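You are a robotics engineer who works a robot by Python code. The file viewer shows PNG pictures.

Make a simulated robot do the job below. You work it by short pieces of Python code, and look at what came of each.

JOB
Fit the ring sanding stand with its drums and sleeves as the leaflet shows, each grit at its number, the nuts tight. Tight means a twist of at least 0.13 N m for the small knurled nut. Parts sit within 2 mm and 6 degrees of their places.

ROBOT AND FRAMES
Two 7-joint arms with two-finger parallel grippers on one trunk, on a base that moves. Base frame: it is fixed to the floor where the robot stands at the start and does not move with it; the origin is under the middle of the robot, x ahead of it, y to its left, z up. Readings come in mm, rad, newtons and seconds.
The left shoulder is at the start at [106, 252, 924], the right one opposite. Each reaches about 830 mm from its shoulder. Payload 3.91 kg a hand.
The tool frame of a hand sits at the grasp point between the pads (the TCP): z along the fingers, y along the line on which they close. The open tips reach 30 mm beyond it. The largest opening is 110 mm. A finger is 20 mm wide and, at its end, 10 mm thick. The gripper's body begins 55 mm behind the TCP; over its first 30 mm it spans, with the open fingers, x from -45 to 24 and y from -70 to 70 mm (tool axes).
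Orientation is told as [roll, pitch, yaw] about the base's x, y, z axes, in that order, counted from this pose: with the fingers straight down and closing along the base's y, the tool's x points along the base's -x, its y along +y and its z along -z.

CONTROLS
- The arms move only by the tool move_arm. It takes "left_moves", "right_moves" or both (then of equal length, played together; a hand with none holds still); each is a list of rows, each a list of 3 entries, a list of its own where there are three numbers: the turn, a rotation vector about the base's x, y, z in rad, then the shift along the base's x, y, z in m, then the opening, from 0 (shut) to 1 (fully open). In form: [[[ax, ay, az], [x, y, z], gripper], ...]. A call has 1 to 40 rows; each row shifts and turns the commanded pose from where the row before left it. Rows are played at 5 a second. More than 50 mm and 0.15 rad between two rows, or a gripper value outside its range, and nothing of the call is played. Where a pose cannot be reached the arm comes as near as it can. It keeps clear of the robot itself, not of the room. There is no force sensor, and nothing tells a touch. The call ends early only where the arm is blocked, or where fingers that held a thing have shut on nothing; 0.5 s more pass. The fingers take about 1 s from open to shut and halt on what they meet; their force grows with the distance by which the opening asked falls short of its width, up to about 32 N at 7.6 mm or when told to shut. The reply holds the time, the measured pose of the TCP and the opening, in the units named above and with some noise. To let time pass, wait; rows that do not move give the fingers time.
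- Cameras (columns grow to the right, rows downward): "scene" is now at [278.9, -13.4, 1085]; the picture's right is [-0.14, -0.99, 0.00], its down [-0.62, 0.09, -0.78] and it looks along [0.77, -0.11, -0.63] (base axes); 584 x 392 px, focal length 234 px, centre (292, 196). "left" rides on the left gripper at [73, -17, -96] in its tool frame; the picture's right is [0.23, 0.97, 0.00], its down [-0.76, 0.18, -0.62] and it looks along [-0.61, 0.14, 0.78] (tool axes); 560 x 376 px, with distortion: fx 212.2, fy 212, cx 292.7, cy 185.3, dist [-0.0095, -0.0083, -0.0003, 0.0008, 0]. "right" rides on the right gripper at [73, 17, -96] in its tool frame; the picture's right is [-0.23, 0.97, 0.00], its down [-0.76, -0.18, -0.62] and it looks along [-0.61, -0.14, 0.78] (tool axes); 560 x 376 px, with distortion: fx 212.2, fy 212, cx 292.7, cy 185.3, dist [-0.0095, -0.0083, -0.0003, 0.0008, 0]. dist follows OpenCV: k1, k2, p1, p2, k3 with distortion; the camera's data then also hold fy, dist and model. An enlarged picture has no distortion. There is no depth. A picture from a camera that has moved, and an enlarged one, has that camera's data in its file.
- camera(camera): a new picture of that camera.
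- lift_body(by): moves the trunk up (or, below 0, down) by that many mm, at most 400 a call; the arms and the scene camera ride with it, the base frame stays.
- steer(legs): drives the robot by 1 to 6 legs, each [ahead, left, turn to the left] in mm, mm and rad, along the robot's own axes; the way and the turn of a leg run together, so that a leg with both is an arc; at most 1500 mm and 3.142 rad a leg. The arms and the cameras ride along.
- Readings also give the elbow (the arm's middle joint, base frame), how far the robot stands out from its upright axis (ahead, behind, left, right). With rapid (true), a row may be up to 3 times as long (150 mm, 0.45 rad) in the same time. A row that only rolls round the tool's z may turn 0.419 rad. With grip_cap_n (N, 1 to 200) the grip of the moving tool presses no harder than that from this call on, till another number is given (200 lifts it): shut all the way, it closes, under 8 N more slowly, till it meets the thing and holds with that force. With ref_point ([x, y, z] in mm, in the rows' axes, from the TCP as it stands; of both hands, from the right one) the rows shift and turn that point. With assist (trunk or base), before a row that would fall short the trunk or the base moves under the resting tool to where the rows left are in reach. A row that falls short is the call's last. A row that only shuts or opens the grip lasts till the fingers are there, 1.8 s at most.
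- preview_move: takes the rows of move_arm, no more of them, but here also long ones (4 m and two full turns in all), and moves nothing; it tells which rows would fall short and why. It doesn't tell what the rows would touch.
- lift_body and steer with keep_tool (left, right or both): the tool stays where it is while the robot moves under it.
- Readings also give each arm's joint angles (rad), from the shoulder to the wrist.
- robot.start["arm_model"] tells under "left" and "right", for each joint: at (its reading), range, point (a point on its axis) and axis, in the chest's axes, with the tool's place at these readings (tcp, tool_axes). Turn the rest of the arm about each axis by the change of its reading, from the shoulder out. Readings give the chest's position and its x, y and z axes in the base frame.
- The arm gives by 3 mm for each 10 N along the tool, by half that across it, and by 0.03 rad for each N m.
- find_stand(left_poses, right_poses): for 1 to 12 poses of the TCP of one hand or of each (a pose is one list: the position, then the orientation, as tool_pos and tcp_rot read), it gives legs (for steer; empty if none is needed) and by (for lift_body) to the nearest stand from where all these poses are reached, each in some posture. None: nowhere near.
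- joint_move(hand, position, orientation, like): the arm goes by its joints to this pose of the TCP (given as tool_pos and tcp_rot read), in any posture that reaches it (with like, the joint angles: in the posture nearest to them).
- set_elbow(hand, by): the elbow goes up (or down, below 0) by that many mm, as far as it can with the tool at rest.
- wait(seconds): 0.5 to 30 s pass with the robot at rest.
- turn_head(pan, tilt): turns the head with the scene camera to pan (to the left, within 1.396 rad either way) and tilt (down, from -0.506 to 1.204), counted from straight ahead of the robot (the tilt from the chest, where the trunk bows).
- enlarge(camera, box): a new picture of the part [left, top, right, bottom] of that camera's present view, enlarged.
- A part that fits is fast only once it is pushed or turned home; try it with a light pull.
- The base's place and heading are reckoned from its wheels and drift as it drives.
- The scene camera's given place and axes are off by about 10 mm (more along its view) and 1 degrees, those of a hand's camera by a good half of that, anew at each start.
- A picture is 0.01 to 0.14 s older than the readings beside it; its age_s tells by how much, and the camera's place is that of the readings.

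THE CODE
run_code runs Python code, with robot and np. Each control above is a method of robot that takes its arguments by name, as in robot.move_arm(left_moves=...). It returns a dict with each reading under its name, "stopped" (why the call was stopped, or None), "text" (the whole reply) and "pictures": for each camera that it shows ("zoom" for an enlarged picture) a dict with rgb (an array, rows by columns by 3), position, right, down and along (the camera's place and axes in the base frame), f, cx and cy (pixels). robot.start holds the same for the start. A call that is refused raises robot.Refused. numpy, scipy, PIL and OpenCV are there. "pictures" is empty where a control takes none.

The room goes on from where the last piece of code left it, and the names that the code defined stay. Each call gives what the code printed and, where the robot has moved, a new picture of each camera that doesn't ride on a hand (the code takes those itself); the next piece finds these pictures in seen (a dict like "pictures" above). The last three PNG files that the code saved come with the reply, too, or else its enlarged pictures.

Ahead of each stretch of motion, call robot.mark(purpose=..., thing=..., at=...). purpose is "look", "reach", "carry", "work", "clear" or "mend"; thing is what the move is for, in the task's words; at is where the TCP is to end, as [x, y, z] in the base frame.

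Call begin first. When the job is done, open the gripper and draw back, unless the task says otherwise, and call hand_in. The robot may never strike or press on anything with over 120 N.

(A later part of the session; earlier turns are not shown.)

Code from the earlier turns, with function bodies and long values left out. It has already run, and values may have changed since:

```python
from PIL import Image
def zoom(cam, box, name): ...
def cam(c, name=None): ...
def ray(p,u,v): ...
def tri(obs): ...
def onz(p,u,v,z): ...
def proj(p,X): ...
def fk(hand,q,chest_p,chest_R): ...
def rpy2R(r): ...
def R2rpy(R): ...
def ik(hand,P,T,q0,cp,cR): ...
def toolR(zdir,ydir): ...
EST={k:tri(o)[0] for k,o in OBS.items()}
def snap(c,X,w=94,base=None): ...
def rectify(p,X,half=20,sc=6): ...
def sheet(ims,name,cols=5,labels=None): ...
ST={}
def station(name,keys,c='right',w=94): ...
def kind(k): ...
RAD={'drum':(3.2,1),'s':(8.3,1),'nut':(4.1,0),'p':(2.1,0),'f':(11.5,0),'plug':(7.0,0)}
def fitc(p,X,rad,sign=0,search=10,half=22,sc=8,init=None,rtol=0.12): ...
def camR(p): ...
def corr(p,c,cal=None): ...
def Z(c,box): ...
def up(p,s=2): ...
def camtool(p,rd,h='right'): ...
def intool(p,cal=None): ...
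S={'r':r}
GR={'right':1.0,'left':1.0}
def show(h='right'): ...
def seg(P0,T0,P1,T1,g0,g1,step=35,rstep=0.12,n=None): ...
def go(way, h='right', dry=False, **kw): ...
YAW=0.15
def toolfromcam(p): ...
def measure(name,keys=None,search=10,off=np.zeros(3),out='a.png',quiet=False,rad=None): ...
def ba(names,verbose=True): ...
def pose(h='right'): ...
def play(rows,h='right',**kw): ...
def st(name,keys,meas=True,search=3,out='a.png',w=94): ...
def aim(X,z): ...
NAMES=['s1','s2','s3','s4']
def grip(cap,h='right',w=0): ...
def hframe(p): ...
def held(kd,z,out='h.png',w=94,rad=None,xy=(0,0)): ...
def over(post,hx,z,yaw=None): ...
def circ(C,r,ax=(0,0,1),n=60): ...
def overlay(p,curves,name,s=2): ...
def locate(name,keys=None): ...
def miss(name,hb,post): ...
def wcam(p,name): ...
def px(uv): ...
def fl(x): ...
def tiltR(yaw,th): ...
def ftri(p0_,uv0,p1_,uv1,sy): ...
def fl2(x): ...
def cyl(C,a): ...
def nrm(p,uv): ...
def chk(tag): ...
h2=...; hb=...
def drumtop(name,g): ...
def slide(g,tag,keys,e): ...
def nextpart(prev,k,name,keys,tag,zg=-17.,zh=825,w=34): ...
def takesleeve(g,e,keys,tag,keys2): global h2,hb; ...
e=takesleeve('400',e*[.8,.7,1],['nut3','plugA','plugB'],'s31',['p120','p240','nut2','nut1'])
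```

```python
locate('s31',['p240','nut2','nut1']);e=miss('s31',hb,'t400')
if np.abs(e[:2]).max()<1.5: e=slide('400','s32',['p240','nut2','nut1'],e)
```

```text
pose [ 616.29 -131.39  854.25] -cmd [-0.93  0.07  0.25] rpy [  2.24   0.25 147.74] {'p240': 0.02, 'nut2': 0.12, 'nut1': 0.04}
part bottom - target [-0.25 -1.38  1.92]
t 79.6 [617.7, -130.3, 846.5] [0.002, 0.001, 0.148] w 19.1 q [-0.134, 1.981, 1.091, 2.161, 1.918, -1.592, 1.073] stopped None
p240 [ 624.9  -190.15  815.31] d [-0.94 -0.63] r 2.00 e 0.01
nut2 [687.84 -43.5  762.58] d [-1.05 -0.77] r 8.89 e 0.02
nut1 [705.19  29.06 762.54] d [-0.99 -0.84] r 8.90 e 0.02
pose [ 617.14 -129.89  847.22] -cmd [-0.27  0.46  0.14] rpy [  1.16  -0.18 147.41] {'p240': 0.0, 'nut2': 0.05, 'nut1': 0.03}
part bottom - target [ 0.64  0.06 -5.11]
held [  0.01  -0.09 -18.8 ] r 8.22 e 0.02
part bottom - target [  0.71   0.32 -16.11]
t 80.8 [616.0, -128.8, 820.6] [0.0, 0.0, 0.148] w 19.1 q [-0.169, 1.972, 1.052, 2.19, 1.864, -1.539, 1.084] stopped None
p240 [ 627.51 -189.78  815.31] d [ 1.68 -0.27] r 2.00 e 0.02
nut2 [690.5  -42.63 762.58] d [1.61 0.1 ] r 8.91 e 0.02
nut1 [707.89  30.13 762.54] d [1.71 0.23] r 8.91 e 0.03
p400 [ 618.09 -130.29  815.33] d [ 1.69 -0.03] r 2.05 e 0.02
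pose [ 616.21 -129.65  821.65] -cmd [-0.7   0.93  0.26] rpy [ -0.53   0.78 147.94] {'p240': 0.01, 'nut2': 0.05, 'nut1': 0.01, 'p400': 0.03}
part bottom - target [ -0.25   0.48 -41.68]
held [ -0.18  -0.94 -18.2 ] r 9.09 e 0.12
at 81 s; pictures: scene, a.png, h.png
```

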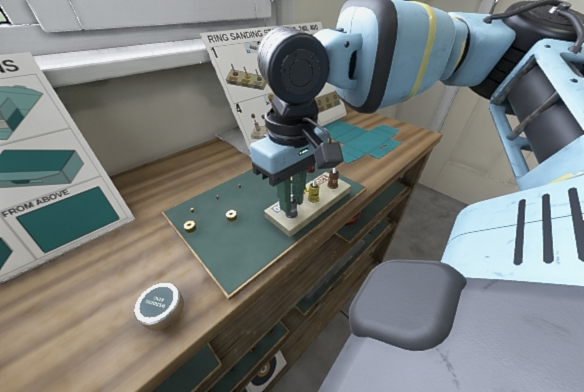

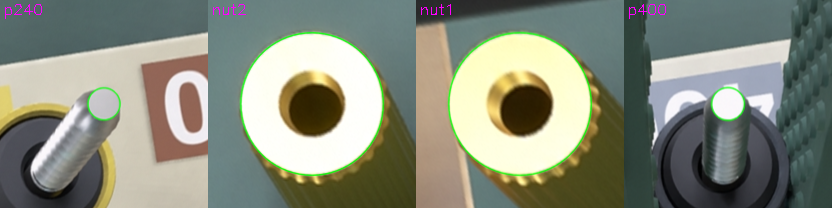

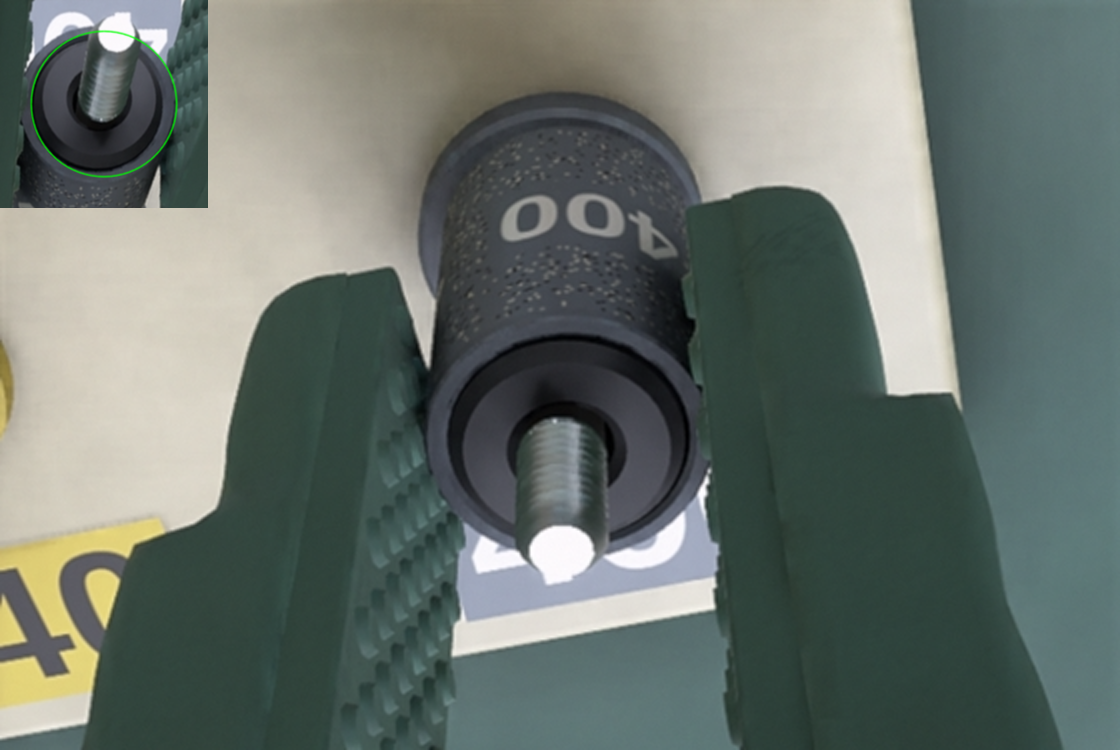

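```python
def tonut(prev,k,yaw,keys,tag,w=32,opened=False,up_=34):
    p0=pose()[0];robot.mark(purpose='clear',thing=prev,at=list(p0+[0,0,up_]))
    if not opened: play([[np.zeros(3),np.zeros(3),w/110]])
    robot.mark(purpose='reach',thing='nut',at=list(EST[k]+[0,0,20.5]))
    S['off']=np.array([-0.6,0.7,0]);u=EST[k]-p0;u[2]=0;u/=np.linalg.norm(u)
    y0=S['yaw'];dy=yaw-y0
    goy([(p0+[0,0,up_],y0,w,18),(p0+25*u+[0,0,up_+8],y0+.1*dy,None,30),(aim(EST[k],840)-12*u,y0+.85*dy,None,35),(aim(EST[k],808),yaw,None,16)])
    d=st(tag,[k]+keys);locate(tag);e=miss(tag,np.array([0,0,-20.5]),k)
    Image.fromarray(up(d['base'])).save('r.png');return e
def goy(way,dry=False,**kw):
    # upright hand, yaw counted without wrapping
    P=pose()[0];y=S['yaw'];g=GR['right'];rows=[]
    for P1,y1,w,stp in way:
        y1=y if y1 is None else y1;g1=g if w is None else w/110;dP=np.array(P1,float)-P
        n=max(1,int(np.ceil(max(np.linalg.norm(dP)/stp,abs(y1-y)/.148))))
        rows+=[[np.array([0,0,(y1-y)/n]),dP/n/1000,g+(g1-g)*(i+1)/n] for i in range(n)];P,y,g=np.array(P1,float),y1,g1
    if dry:
        print(robot.preview_move(right_moves=[[list(map(float,a)),list(map(float,b)),float(g)] for a,b,g in rows])['text']);return
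    r=play(rows,**kw);S['yaw']=y;show();return r
S['yaw']=YAW
e=tonut('sleeve 400','nut1',1.3,['nut2'],'s33')
```

```text
t 84.3 [707.0, 30.3, 808.2] [0.001, -0.001, 1.3] w 32.0 q [-0.463, 2.513, 1.22, 1.681, 1.89, -1.44, -0.042] stopped None
nut1 [705.84  29.11 762.54] d [-0.33 -0.79] r 8.87 e 0.00
nut2 [688.45 -43.52 762.58] d [-0.44 -0.79] r 8.83 e 0.00
pose [706.6   30.36 808.76] -cmd [-0.18  1.15  0.76] rpy [  -0.38   -1.09 1299.57] {'nut1': 0.04, 'nut2': 0.04}
part bottom - target [ 0.44  0.47 25.72]
at 84 s; pictures: scene, a.png, r.png
```

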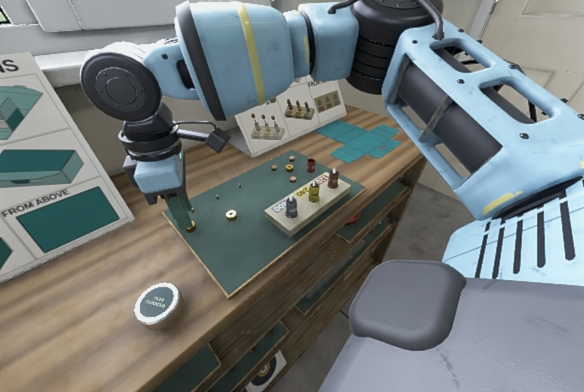

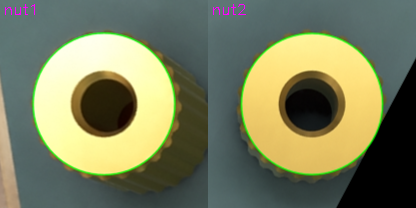

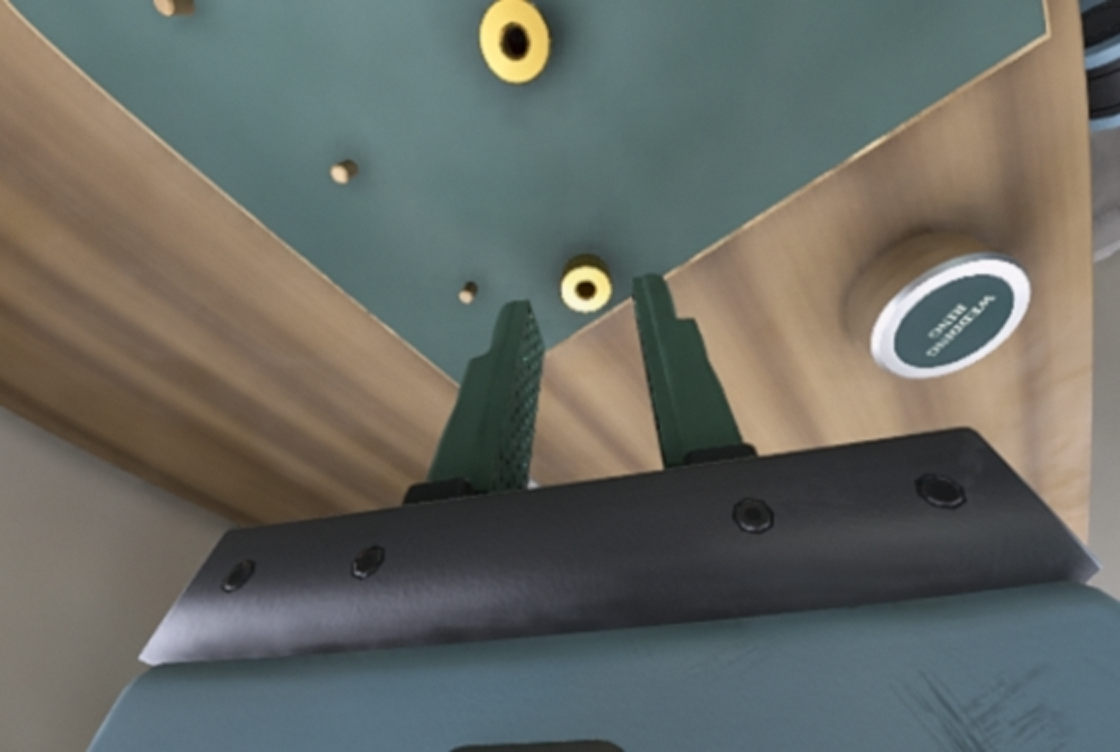

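```python
def takenut(k,g,e,keys,tag,keys2,yaw):
    global h2,hb
    goy([(pose()[0]-e+[0,0,7],None,None,12),(pose()[0]-e,None,None,7)])
    d=st(tag+'g',[k]+keys);P,T=locate(tag+'g');inh=T.T@(EST[k]-P);print(inh)
    h0,_=held('nut',-inh[2])
    if np.abs(h0[:2]).max()>1.3: return None
    grip(16)
    robot.mark(purpose='carry',thing='nut',at=list(EST['p'+g]+[0,0,32]))
    h2,_=held('nut',-inh[2],rad=(4.1,1));hb=h2+[0,0,-12]
    S['off']=np.array([-0.8,0.8,0]);p0=pose()[0];u=EST['p'+g]-p0;u[2]=0;u/=np.linalg.norm(u);y0=S['yaw'];dy=yaw-y0
    goy([(p0+[0,0,12],None,None,8),(p0+5*u+[0,0,45],y0+.15*dy,None,20),(p0+30*u+[0,0,78],y0+.3*dy,None,30),(over('p'+g,h2,876,yaw)-12*u,y0+.92*dy,None,35),(over('p'+g,h2,872,yaw),yaw,None,13)])
    d=st(tag,keys2);locate(tag)
    h2,hp=held('nut',h2[2],w=120,rad=(4.1,1));hb=h2+[0,0,-12];e=miss(tag,hb,'p'+g)
    overlay(hp,[circ(h2,4.1),circ(h2,8.85),circ(hb+[0,0,.5],9.3)],'h.png');Image.fromarray(up(d['base'])).save('r.png');return e
e=takenut('nut1','400',e,[],'s34',['p120','p240','p400'],3.29)
```

```text
t 85.3 [706.4, 28.3, 783.8] [0.001, -0.001, 1.298] w 32.0 q [-0.494, 2.51, 1.192, 1.702, 1.857, -1.391, -0.026] stopped None
nut1 [705.79  30.56 762.54] d [-0.38  0.66] r 8.85 e 0.00
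pose [705.64  30.2  783.27] -cmd [-0.7   1.47  0.99] rpy [   0.4    -0.73 1296.63] {'nut1': 0.01}
[ 0.15 -0.6  20.73]
held [ -0.15  -0.61 -20.73] r 8.83 e 0.00
t 86.3 [706.4, 28.2, 783.8] [0.001, -0.001, 1.298] w 18.1 q [-0.494, 2.51, 1.192, 1.702, 1.859, -1.391, -0.026] stopped None
held [ -0.08   0.03 -20.73] r 4.11 e 0.00
t 90.5 [616.6, -131.0, 872.5] [-0.001, -0.002, -2.991] w 17.8 q [-0.346, 1.963, 1.417, 2.128, 1.922, -1.749, -2.042] stopped None
p120 [ 638.6  -245.82  815.3 ] d [3.32 2.93] r 1.77 e 0.08
p240 [ 626.15 -189.6   815.31] d [ 0.32 -0.09] r 2.01 e 0.02
p400 [ 616.63 -130.23  815.33] d [0.22 0.03] r 2.06 e 0.02
pose [ 617.31 -130.87  873.84] -cmd [0.18 0.17 1.84] rpy [    2.66    -1.92 -2999.05] {'p120': 2.17, 'p240': 0.97, 'p400': 0.04}
held [ -0.17   0.05 -20.73] r 4.13 e 0.02
part bottom - target [ 1.02 -0.73 25.78]
at 91 s; pictures: scene, a.png, h.png, r.png
```

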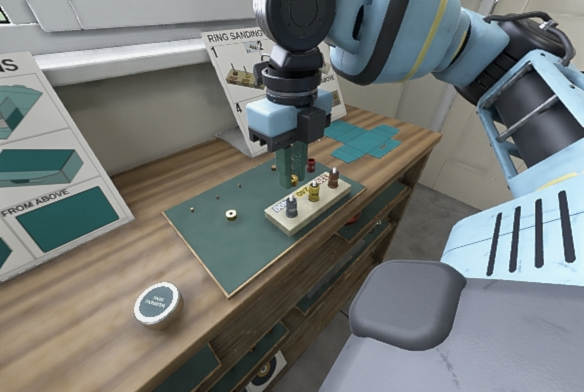

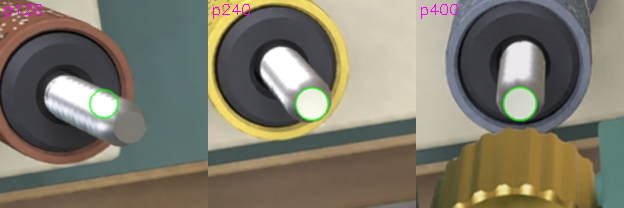

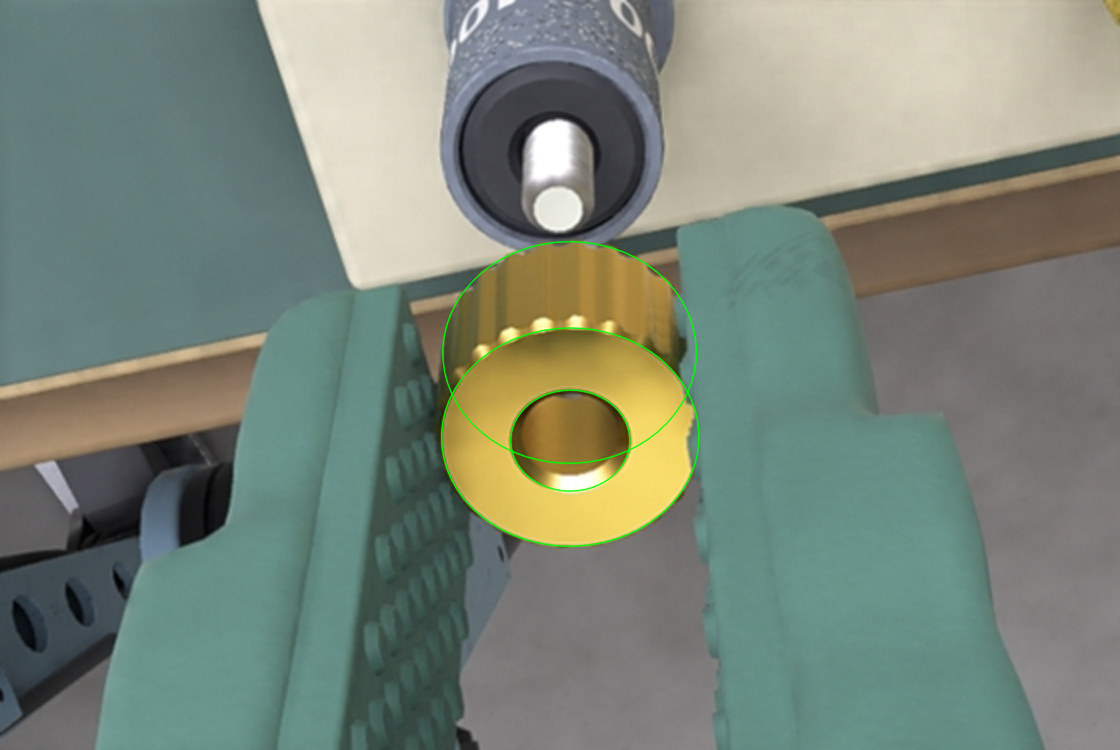

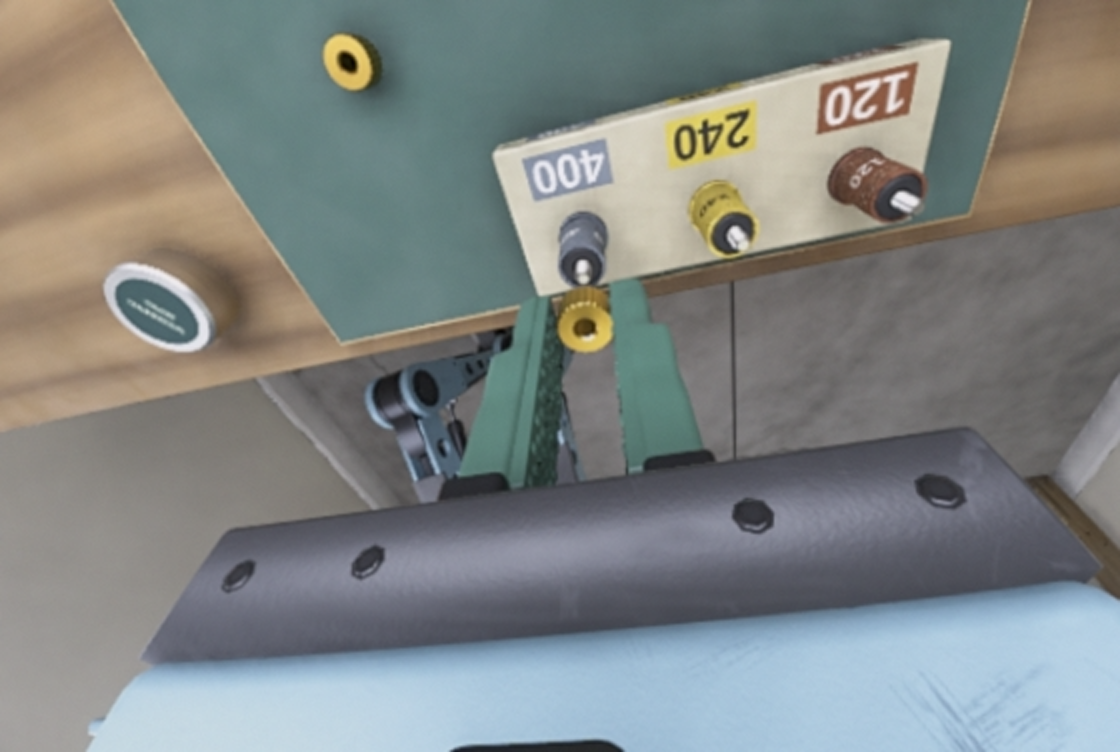

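```python
RAD['nut']=(8.87,-1);RAD['s']=(8.2,1);RAD['plug']=(7.22,0)
def measure(name,keys=None,search=10,off=np.zeros(3),out='a.png',quiet=True,rad=None):
    d=ST[name];d.setdefault('obs',{});ims=[];ks=[]
    for k in (keys or d['z']):
        if kind(k) not in RAD or d['z'].get(k) is None: continue
        p=corr(d['z'][k],d['cam']);ra,sg=rad or RAD[kind(k)];ok=False
        for sr in (search,1.6):
            P,rr,e,ov=fitc(p,EST[k]+off,ra,sg,sr,rtol=0.04)
            if e<0.055 and abs(rr-ra)<0.06+0.015*ra: ok=True;break
        u,v=proj(p,P);d['obs'].pop(k,None)
        if ok: d['obs'][k]=np.array([(u-p['cx'])/p['f'],(v-p['cy'])/p['f']])
        if not ok or not quiet: print(k,'ok' if ok else 'REJECT','d',(P-EST[k])[:2],'r %.2f e %.2f'%(rr,e))
        ims.append(ov);ks.append(k)
    if ims and out: sheet(ims,out,min(5,len(ims)),ks)
d=ST['s34'];d['z']['nut2']=snap('right',EST['nut2'],94,d['base']);measure('s34',search=3)
for n in ('s25','s33','s34'): ST[n]['sc']=1.;NAMES.append(n)
ba(NAMES,False);print([EST[k] for k in ('p120','p240','p400','nut1','nut2','nut3')])
P,T=locate('s34g');inh=T.T@(EST['nut1']-P)
h2,hp=held('nut',-inh[2],w=120,rad=(4.1,1));hb=h2+[0,0,-12]
locate('s34');e=miss('s34',hb,'p400')
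goy([(pose()[0]-e+[0,0,2.5],None,None,8)])
d=st('s35',['p120','p240','nut2']);locate('s35');e=miss('s35',hb,'p400')
sc=snap('scene',EST['p400'],98);Image.fromarray(up(sc)).save('z1.png')
```

```text
cal [-1.31 -0.11  3.32] [ 0.44  0.49 -0.39] sd [0.14 0.19 0.38] [0.06 0.05 0.06] fg [9.71 0.99] off [0.1  0.8  0.14]
[array([ 635.48, -248.72,  815.1 ]), array([ 626.04, -189.48,  815.15]), array([ 616.61, -130.27,  815.21]), array([706.38,  29.78, 762.42]), array([689.1 , -42.79, 762.42]), array([ 756.54, -222.44,  762.36])]
pose [705.83  30.02 783.23] -cmd [-0.51  1.29  0.95] rpy [   0.4    -0.73 1296.63] {'nut1': 0.01}
held [ -0.11   0.06 -20.82] r 4.12 e 0.02
pose [ 616.57 -131.12  871.67] -cmd [-0.55 -0.08 -0.33] rpy [   -2.06    -1.74 -2991.04] {'p120': 0.02, 'p240': 0.03, 'p400': 0.03, 'nut2': 0.03}
part bottom - target [ 0.01 -0.83 23.63]
t 91.6 [617.7, -130.1, 851.4] [0.0, -0.003, -2.993] w 17.8 q [-0.41, 1.948, 1.428, 2.155, 1.876, -1.719, -2.032] stopped None
p120 REJECT d [1.9 2.2] r 2.15 e 0.10
pose [ 615.91 -130.2   851.1 ] -cmd [-1.21  0.01  0.24] rpy [   -1.68    -2.34 -2992.27] {'p240': 0.0, 'nut2': 0.02}
part bottom - target [-0.67  0.07  3.07]
at 92 s; pictures: scene, h.png, a.png, z1.png
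```

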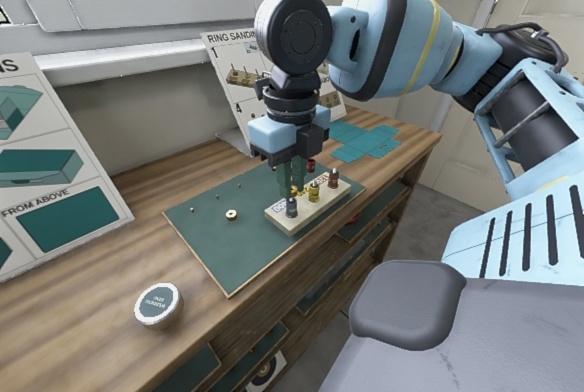

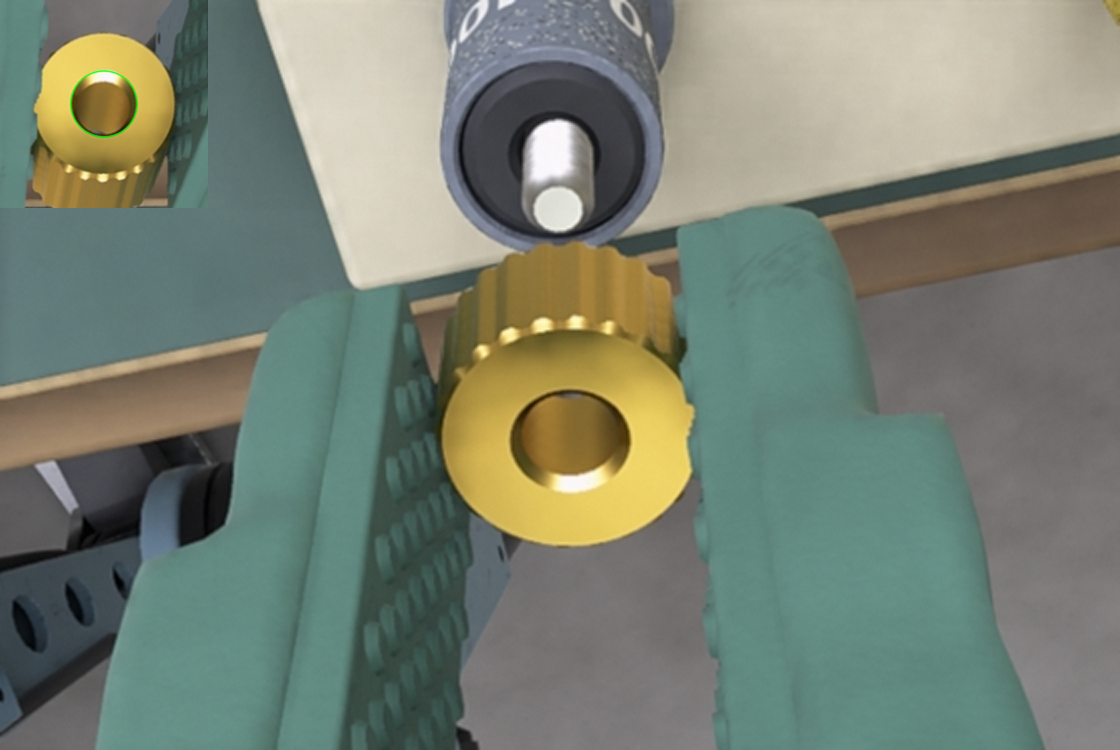

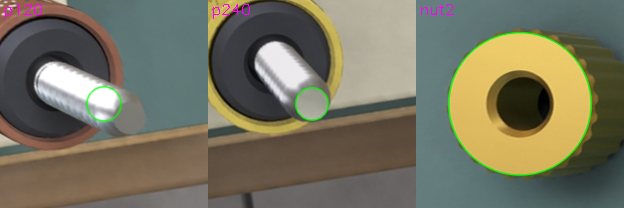

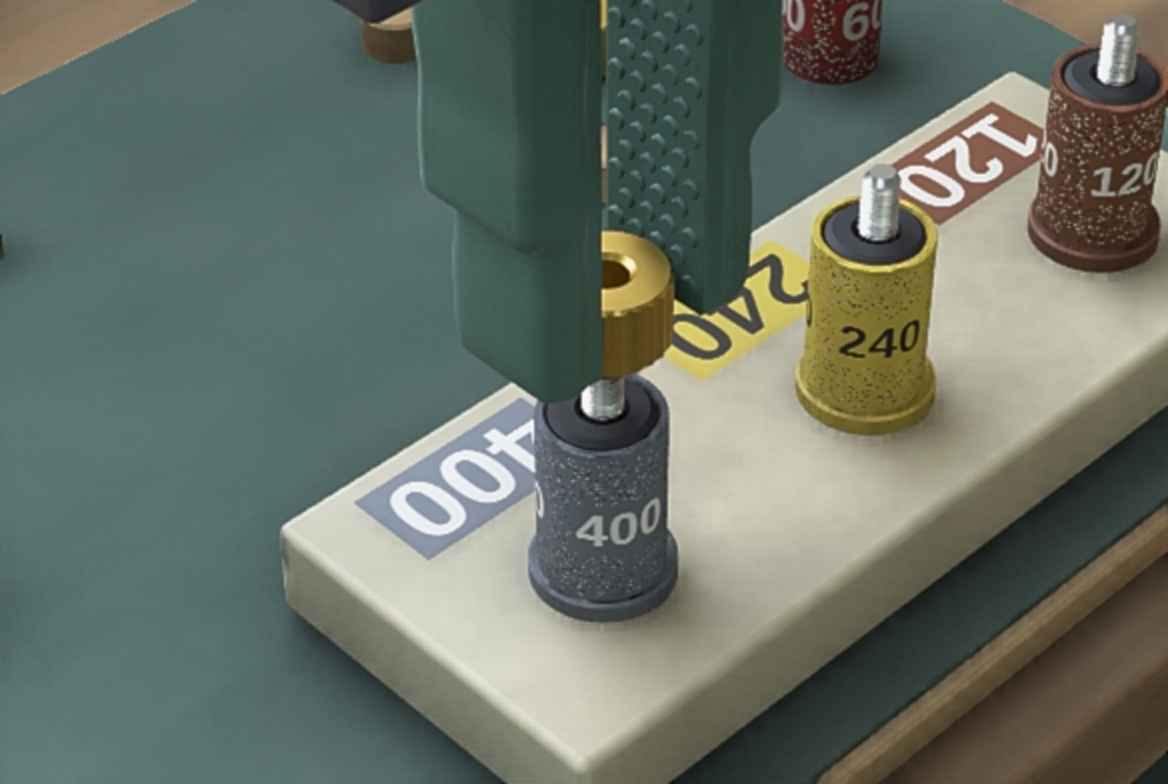

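```python
p0=pose()[0]-e*[.8,.8,1]
goy([(p0,None,None,4),(p0+[0,0,-3],None,None,2)])
d=st('s36',['p120','p240','nut2']);P,T=locate('s36');e=miss('s36',hb,'p400')
for i in range(3):
    if P[2]-pose()[0][2]>1.0: break
    goy([(pose()[0]+[0,0,-2],None,None,2)])
    d=st('s36',['p120','p240','nut2']);P,T=locate('s36');e=miss('s36',hb,'p400')
h3,hp=held('nut',h2[2],w=120,rad=(4.1,1))
sc=snap('scene',EST['p400'],98);Image.fromarray(up(sc)).save('z1.png');print(S['r']['text'])
```

```text
t 92.6 [616.8, -130.1, 845.0] [0.0, -0.006, -2.993] w 17.8 q [-0.419, 1.944, 1.419, 2.162, 1.864, -1.707, -2.032] stopped None
pose [ 616.35 -130.68  844.77] -cmd [-1.3  -0.42 -0.02] rpy [   -1.55    -1.5  -2993.24] {'p120': 0.01, 'p240': 0.02, 'nut2': 0.04}
part bottom - target [-0.2  -0.41 -3.26]
t 93.1 [617.4, -130.4, 843.7] [0.0, -0.006, -2.993] w 17.8 q [-0.421, 1.943, 1.415, 2.164, 1.861, -1.702, -2.032] stopped None
pose [ 616.39 -130.59  843.13] -cmd [-1.26 -0.32  0.33] rpy [   -2.2     -1.84 -2993.18] {'p120': 0.01, 'p240': 0.01, 'nut2': 0.01}
part bottom - target [-0.17 -0.3  -4.9 ]
t 93.6 [618.1, -129.9, 842.5] [0.0, -0.006, -2.993] w 17.8 q [-0.422, 1.943, 1.414, 2.166, 1.857, -1.698, -2.032] stopped None
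pose [ 616.55 -130.31  841.49] -cmd [-1.1  -0.05  0.7 ] rpy [   -2.32    -3.49 -2993.29] {'p120': 0.01, 'p240': 0.03, 'nut2': 0.08}
part bottom - target [-0.07 -0.02 -6.54]
t 94.0 [618.0, -129.9, 842.5] [-0.001, -0.004, -2.993] w 17.8 q [-0.422, 1.943, 1.412, 2.166, 1.855, -1.698, -2.032] stopped None
pose [ 616.5  -130.32  841.47] -cmd [-1.15 -0.06  2.68] rpy [   -2.36    -2.09 -2993.65] {'p120': 0.01, 'p240': 0.03, 'nut2': 0.08}
part bottom - target [-0.07 -0.03 -6.56]
held [ -0.46   0.08 -20.82] r 4.12 e 0.04
t: 94.0
left_tool_pos: [623.3, 343.2, 1041.9]
left_tcp_rot: [0.0, 0.001, 0.29]
left_gripper_width: 110.2
left_joint angles: [2.806, 0.33, -1.487, 1.121, 1.95, -2.011, 0.899]
left_elbow: [383.8, 474.3, 1094.6]
right_tool_pos: [618.0, -129.9, 842.5]
right_tcp_rot: [-0.001, -0.004, -2.993]
right_gripper_width: 17.8
right_joint angles: [-0.422, 1.943, 1.412, 2.166, 1.855, -1.698, -2.032]
right_elbow: [497.8, -412.8, 983.8]
right joints allow a turn about the tool's z of: [5.061, -0.873]
trunk travel left (down, up): [-185.0, 330.0]
robot x, y, heading: [110.2, 51.1, 0.287]
stands out: [627.0, 324.0, 403.0, 620.0]
chest position: [197.1, 76.3, 936.4]
chest axes: [[0.7361, 0.2167, -0.6412], [-0.2826, 0.9592, -0.0002], [0.6151, 0.1813, 0.7673]]
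head pan, tilt: [-0.901, 0.702]
at 94 s; pictures: scene, a.png, h.png, z1.png
```

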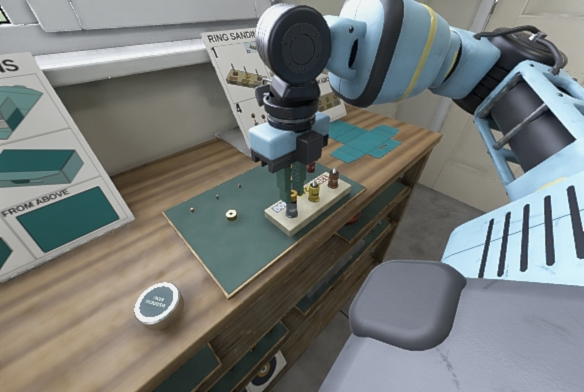

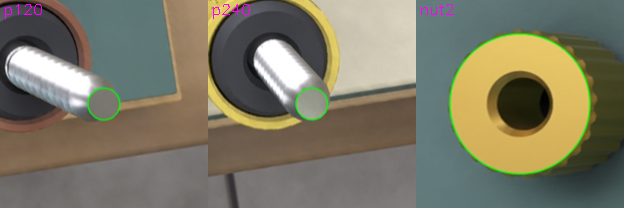

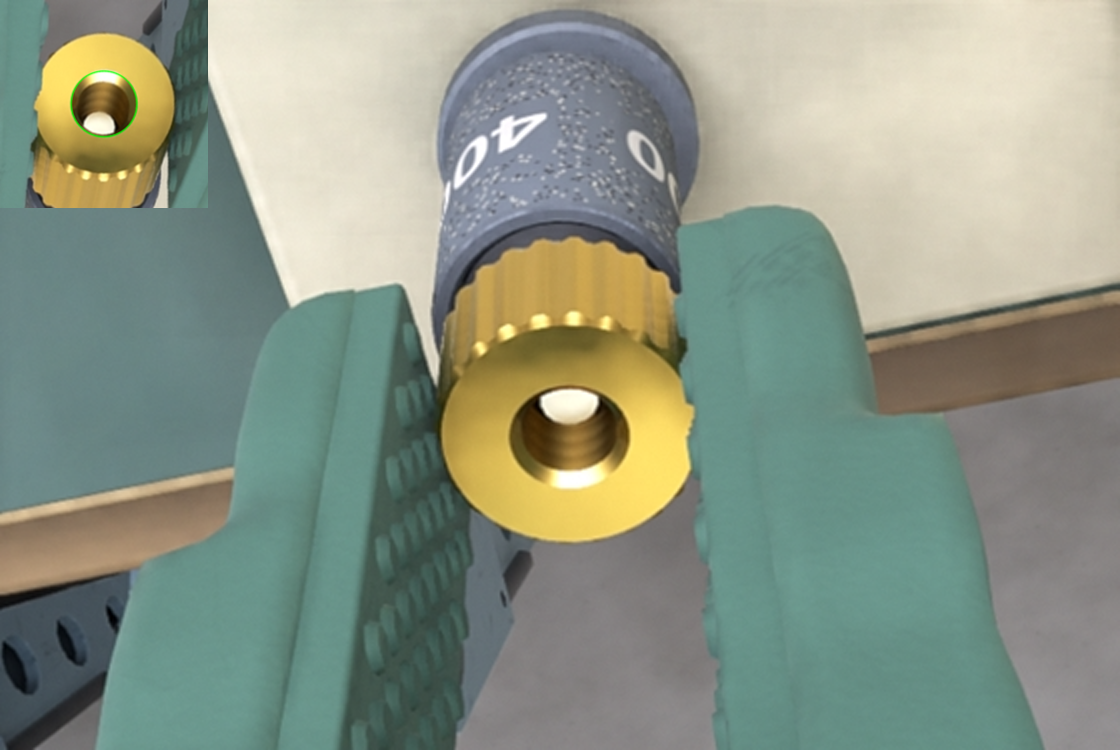

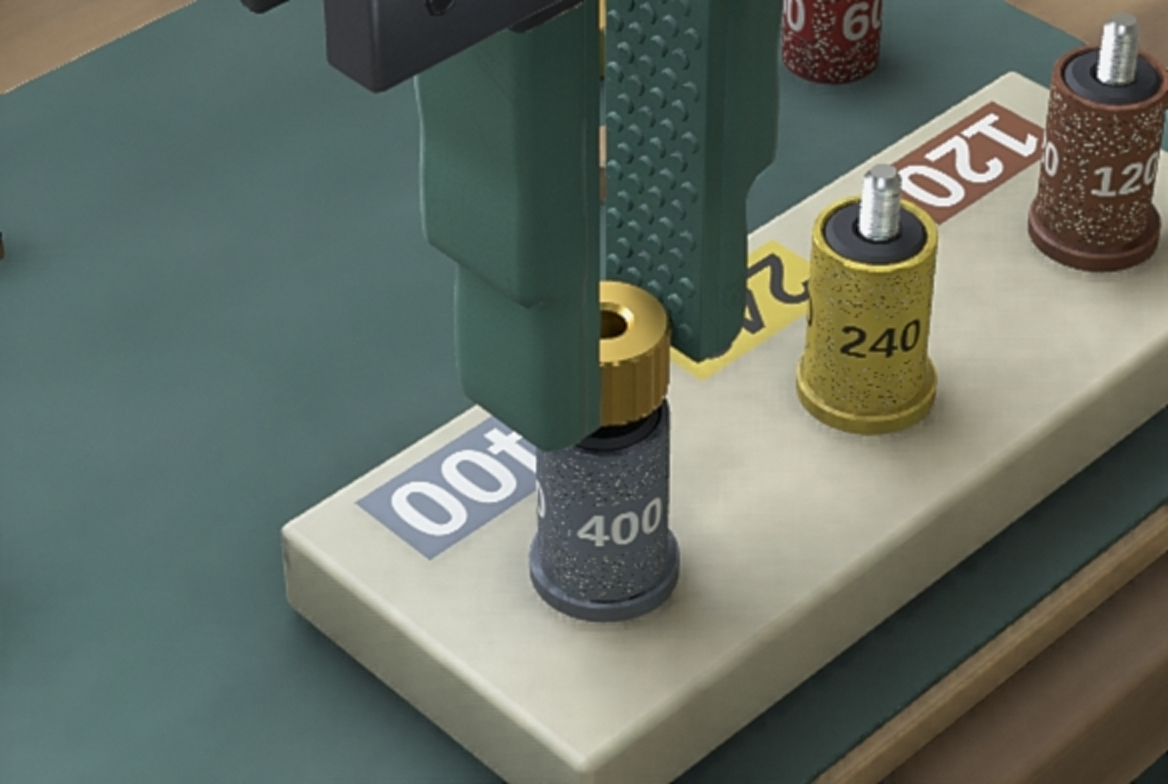

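```python
def roll(dy,step=0.40,**kw):
    n=int(np.ceil(abs(dy)/step));r=play([[np.array([0,0,dy/n]),np.zeros(3),GR['right']]]*n,**kw);S['yaw']+=dy;show();return r
KEYS=['p120','p240','nut2']
def state(tag,g,keys,pic=True):
    d=st(tag,keys);P,T=locate(tag);e=miss(tag,hb,'p'+g)
    ye=(R2rpy(T)[2]-S['yaw']+np.pi)%(2*np.pi)-np.pi;print('yaw',round(S['yaw'],3),'lag mrad %.1f'%(ye*1000))
    h3,hp=held('nut',h2[2],w=120,rad=(4.1,1));d['hp']=hp
    sc=Z('scene',[258,165,356,231]);d['sc']=sc
    if pic: Image.fromarray(up(sc)).save('z1.png')
    return e
robot.mark(purpose='work',thing='nut',at=[617,-130,837])
roll(-3.14,0.32)
e=state('s37','400',KEYS)
```

```text
t 96.5 [618.0, -129.8, 839.4] [-0.002, 0.001, 0.148] w 17.7 q [-0.274, 1.96, 1.234, 2.168, 1.878, -1.639, 1.094] stopped None
pose [ 617.17 -130.08  840.8 ] -cmd [-0.48  0.18  2.01] rpy [ -3.21   2.45 147.99] {'p120': 0.03, 'p240': 0.04, 'nut2': 0.03}
part bottom - target [ 0.38  0.11 -7.23]
yaw 0.15 lag mrad -2.0
held [ -0.77  -0.01 -20.82] r 4.11 e 0.02
at 96 s; pictures: scene, a.png, h.png, z1.png
```

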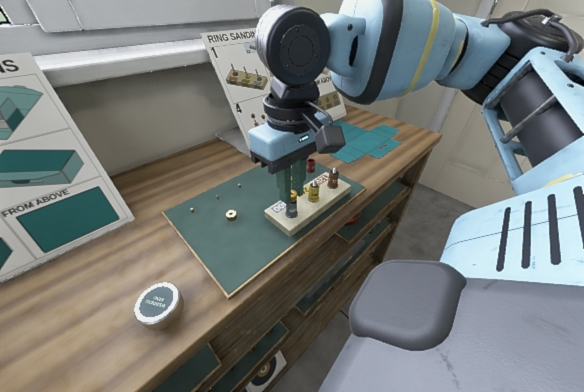

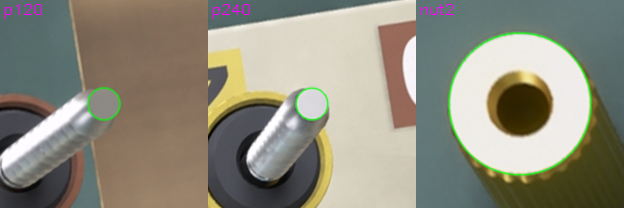

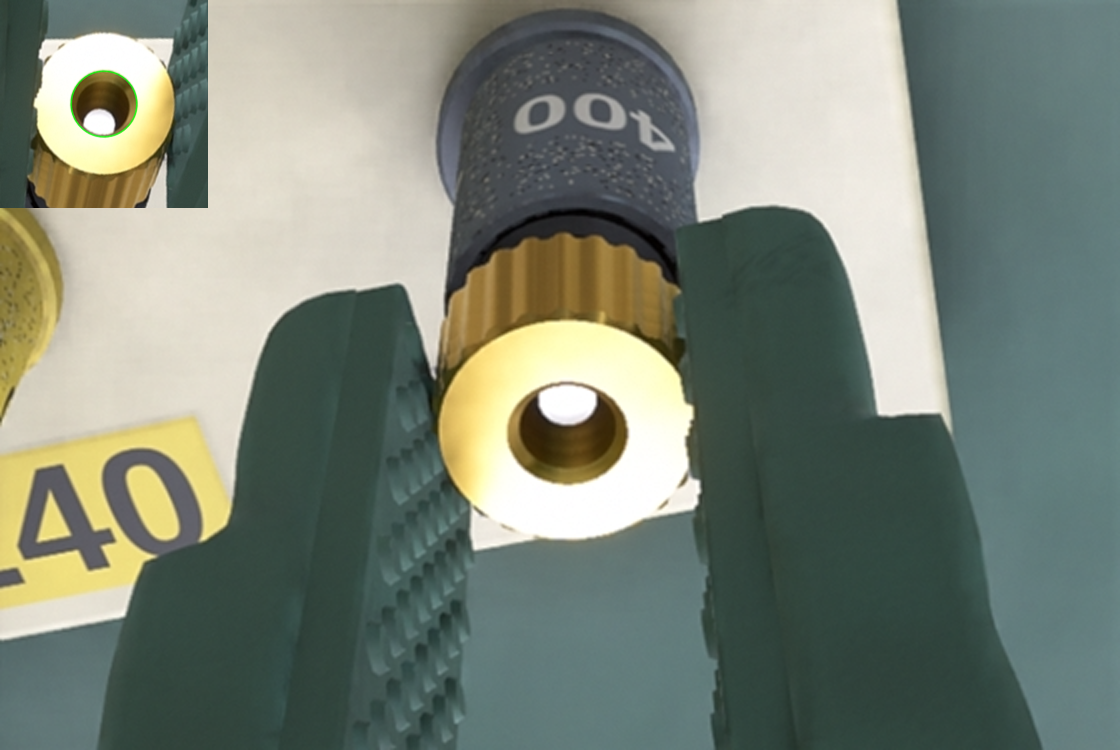

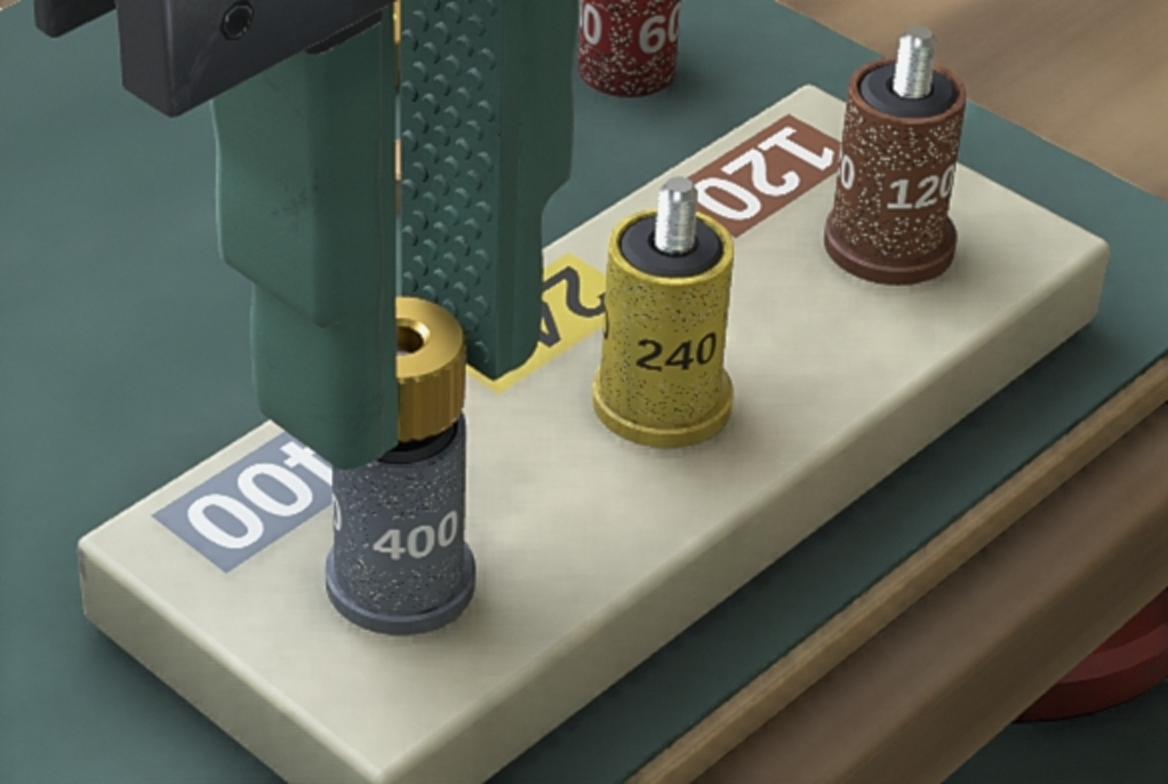

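```python
def nutz(tag,g):
    d=ST[tag];p=wcam(d['hp'],tag);X=EST['p'+g].copy();X[2]=d['pose'][0][2]-20.8
    P,rr,er,ov=fitc(p,X,4.1,1,3,rtol=.04);o=p['position'];dd=P-o
    t=((X-o)[:2]@dd[:2])/(dd[:2]@dd[:2]);Q=o+t*dd
    print('nut top above post top %.2f'%(Q[2]-EST['p'+g][2]),'side',(Q-X)[:2],'r %.2f e %.2f'%(rr,er));return Q[2]
nutz('s37','400')
roll(-1.7,0.35)
e=state('s38','400',KEYS,False);zt=nutz('s38','400')
print(S['r']['text'].split('\n')[11])
```

```text
nut top above post top 4.38 side [-0.   -0.03] r 4.10 e 0.02
t 97.8 [617.8, -130.0, 839.0] [0.001, -0.003, -1.549] w 17.7 q [-0.201, 1.969, 1.147, 2.169, 1.89, -1.606, 2.782] stopped None
p120 REJECT d [1.66 1.76] r 1.97 e 0.08
p240 REJECT d [-0.15  0.47] r 1.94 e 0.09
pose [ 616.97 -130.53  839.73] -cmd [-0.68 -0.27  0.94] rpy [    0.11    -3.2  -1550.95] {}
part bottom - target [ 0.42 -0.26 -8.3 ]
yaw -1.55 lag mrad -1.0
held [ -1.79   0.64 -20.82] r 4.00 e 0.15
nut top above post top 2.55 side [ 0.71 -0.13] r 3.72 e 0.10
right joints allow a turn about the tool's z of: [0.175, -5.76]
at 98 s; pictures: scene, a.png, h.png
```

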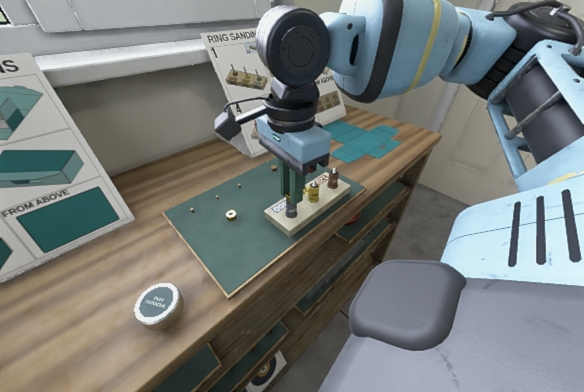

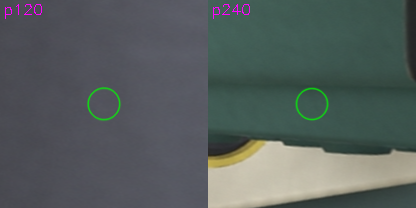

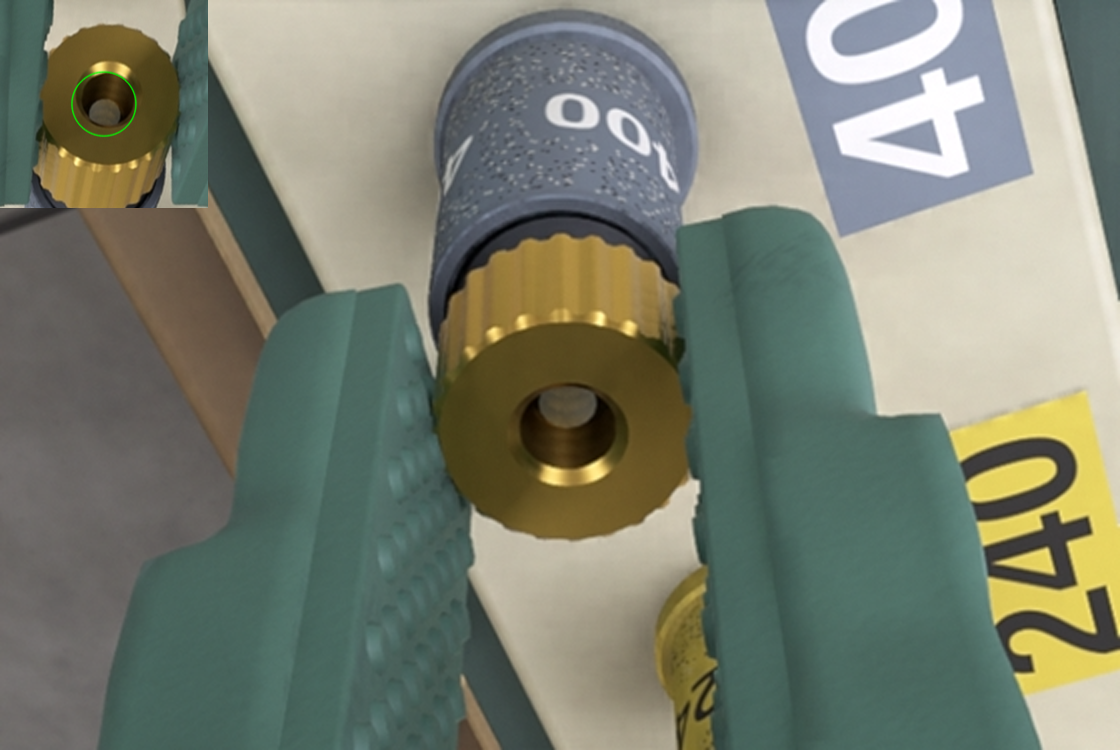

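```python
def rr_rows(dy,g,step=0.41):
    n=int(np.ceil(abs(dy)/step));return [[np.array([0,0,dy/n]),np.zeros(3),g]]*n
def stroke(y0,y1,dz=-0.9,cap=12,dxy=(0,0)):
    o=27/110;z=np.zeros(3)
    rows=[[z,z,o]]+rr_rows(y0-S['yaw'],o)+[[z,z,0]]+[[np.array([0,0,-.14]),np.array([dxy[0],dxy[1],dz])/1000,0]]+rr_rows(y1-y0+.14,0)
    play(rows,grip_cap_n=cap);S['yaw']=y1;show()
stroke(4.1,0.15)
e=state('s39','400',KEYS);zt=nutz('s39','400')
```

```text
t 104.9 [616.7, -130.4, 837.7] [-0.003, -0.001, 0.146] w 17.6 q [-0.29, 1.955, 1.25, 2.173, 1.871, -1.639, 1.1] stopped None
pose [ 616.91 -130.05  838.53] -cmd [-0.74  0.21  0.64] rpy [ -3.39   0.04 146.53] {'p120': 0.01, 'p240': 0.02, 'nut2': 0.04}
part bottom - target [ 0.19  0.14 -9.5 ]
yaw 0.15 lag mrad -3.5
held [  0.26  -0.17 -20.82] r 4.16 e 0.02
nut top above post top 3.41 side [0.   0.05] r 4.16 e 0.02
at 105 s; pictures: scene, a.png, h.png, z1.png
```

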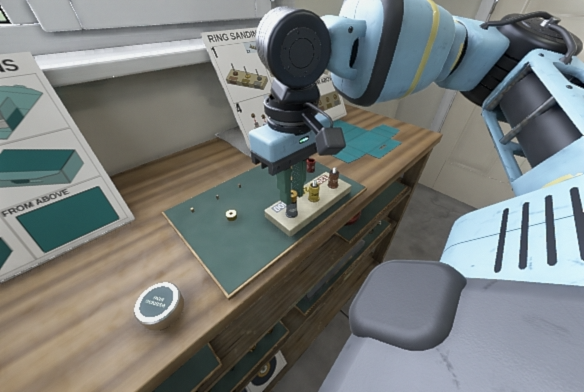

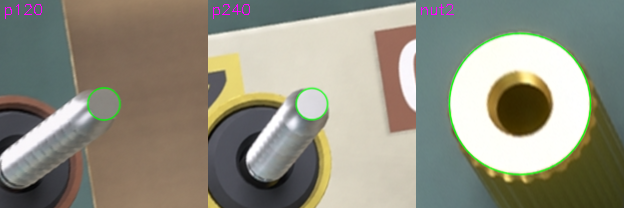

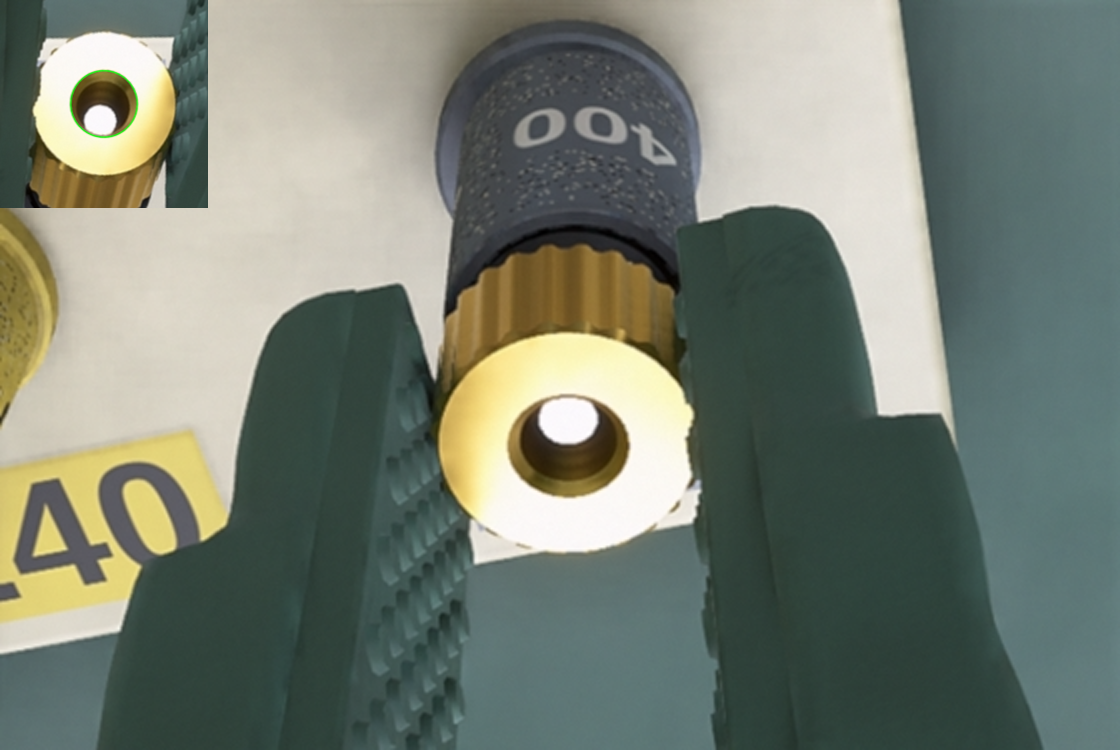

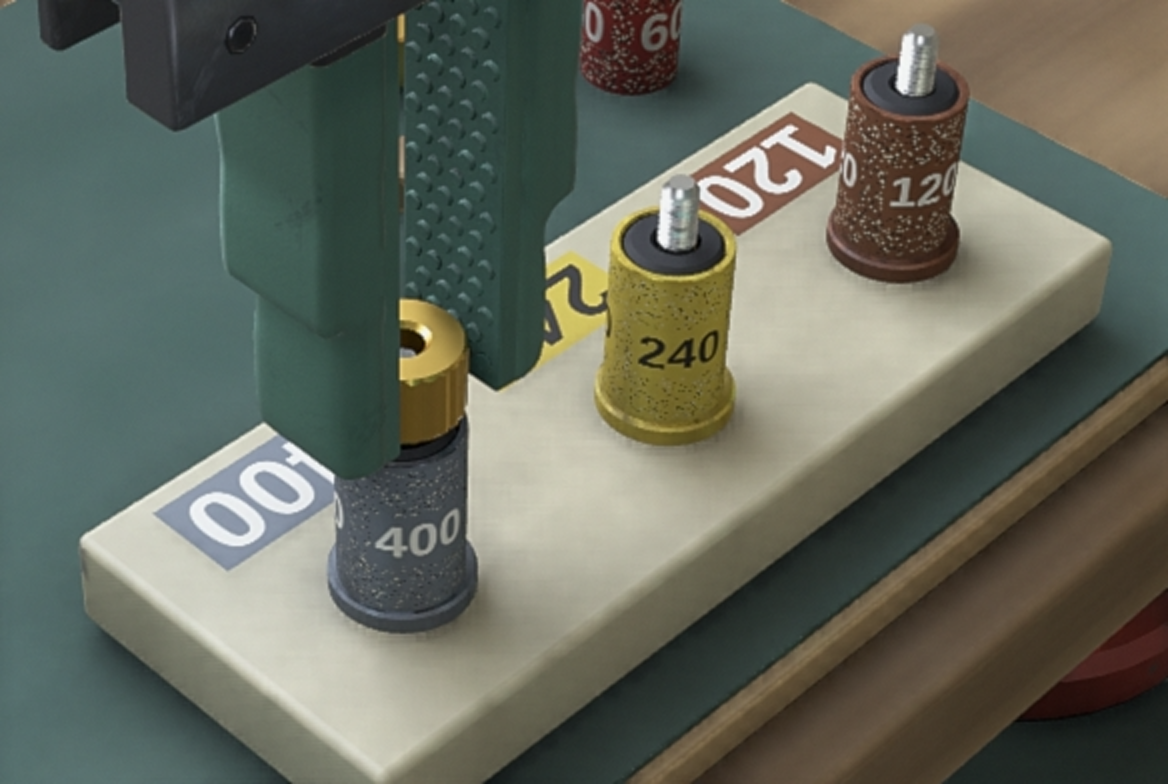

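```python
def stroke(y0,y1,dz=-0.9,cap=12,dxy=(0,0),fin=None):
    o=27/110;z=np.zeros(3);rows=[];y=S['yaw']
    if fin is not None and y>fin+.01: rows+=rr_rows(fin-y,0);y=fin
    rows+=[[z,z,o]]+rr_rows(y0-y,o)+[[z,z,0]]
    if y1<y0-.15: rows+=[[np.array([0,0,-.14]),np.array([dxy[0],dxy[1],dz])/1000,0]]+rr_rows(y1-y0+.14,0)
    play(rows,grip_cap_n=cap);S['yaw']=y1;show()
stroke(4.1,-1.55,dz=-.6,fin=-1.55)
stroke(4.1,0.15,dz=-.6)
e=state('s40','400',KEYS);zt=nutz('s40','400')
```

```text
t 113.7 [617.2, -130.5, 838.1] [-0.003, -0.004, -1.559] w 18.2 q [-0.204, 1.972, 1.138, 2.169, 1.885, -1.599, 2.793] stopped None
t 121.0 [617.3, -130.5, 837.6] [0.004, 0.001, 0.14] w 18.1 q [-0.281, 1.953, 1.23, 2.171, 1.873, -1.627, 1.101] stopped None
pose [ 617.15 -130.25  837.25] -cmd [-0.5   0.01  0.56] rpy [  2.67   2.87 138.63] {'p120': 0.01, 'p240': 0.02, 'nut2': 0.04}
part bottom - target [  0.32   0.13 -10.78]
yaw 0.15 lag mrad -11.4
held [ -0.09  -0.08 -20.82] r 4.13 e 0.02
nut top above post top 1.84 side [-0.   -0.01] r 4.12 e 0.02
at 121 s; pictures: scene, a.png, h.png, z1.png
```

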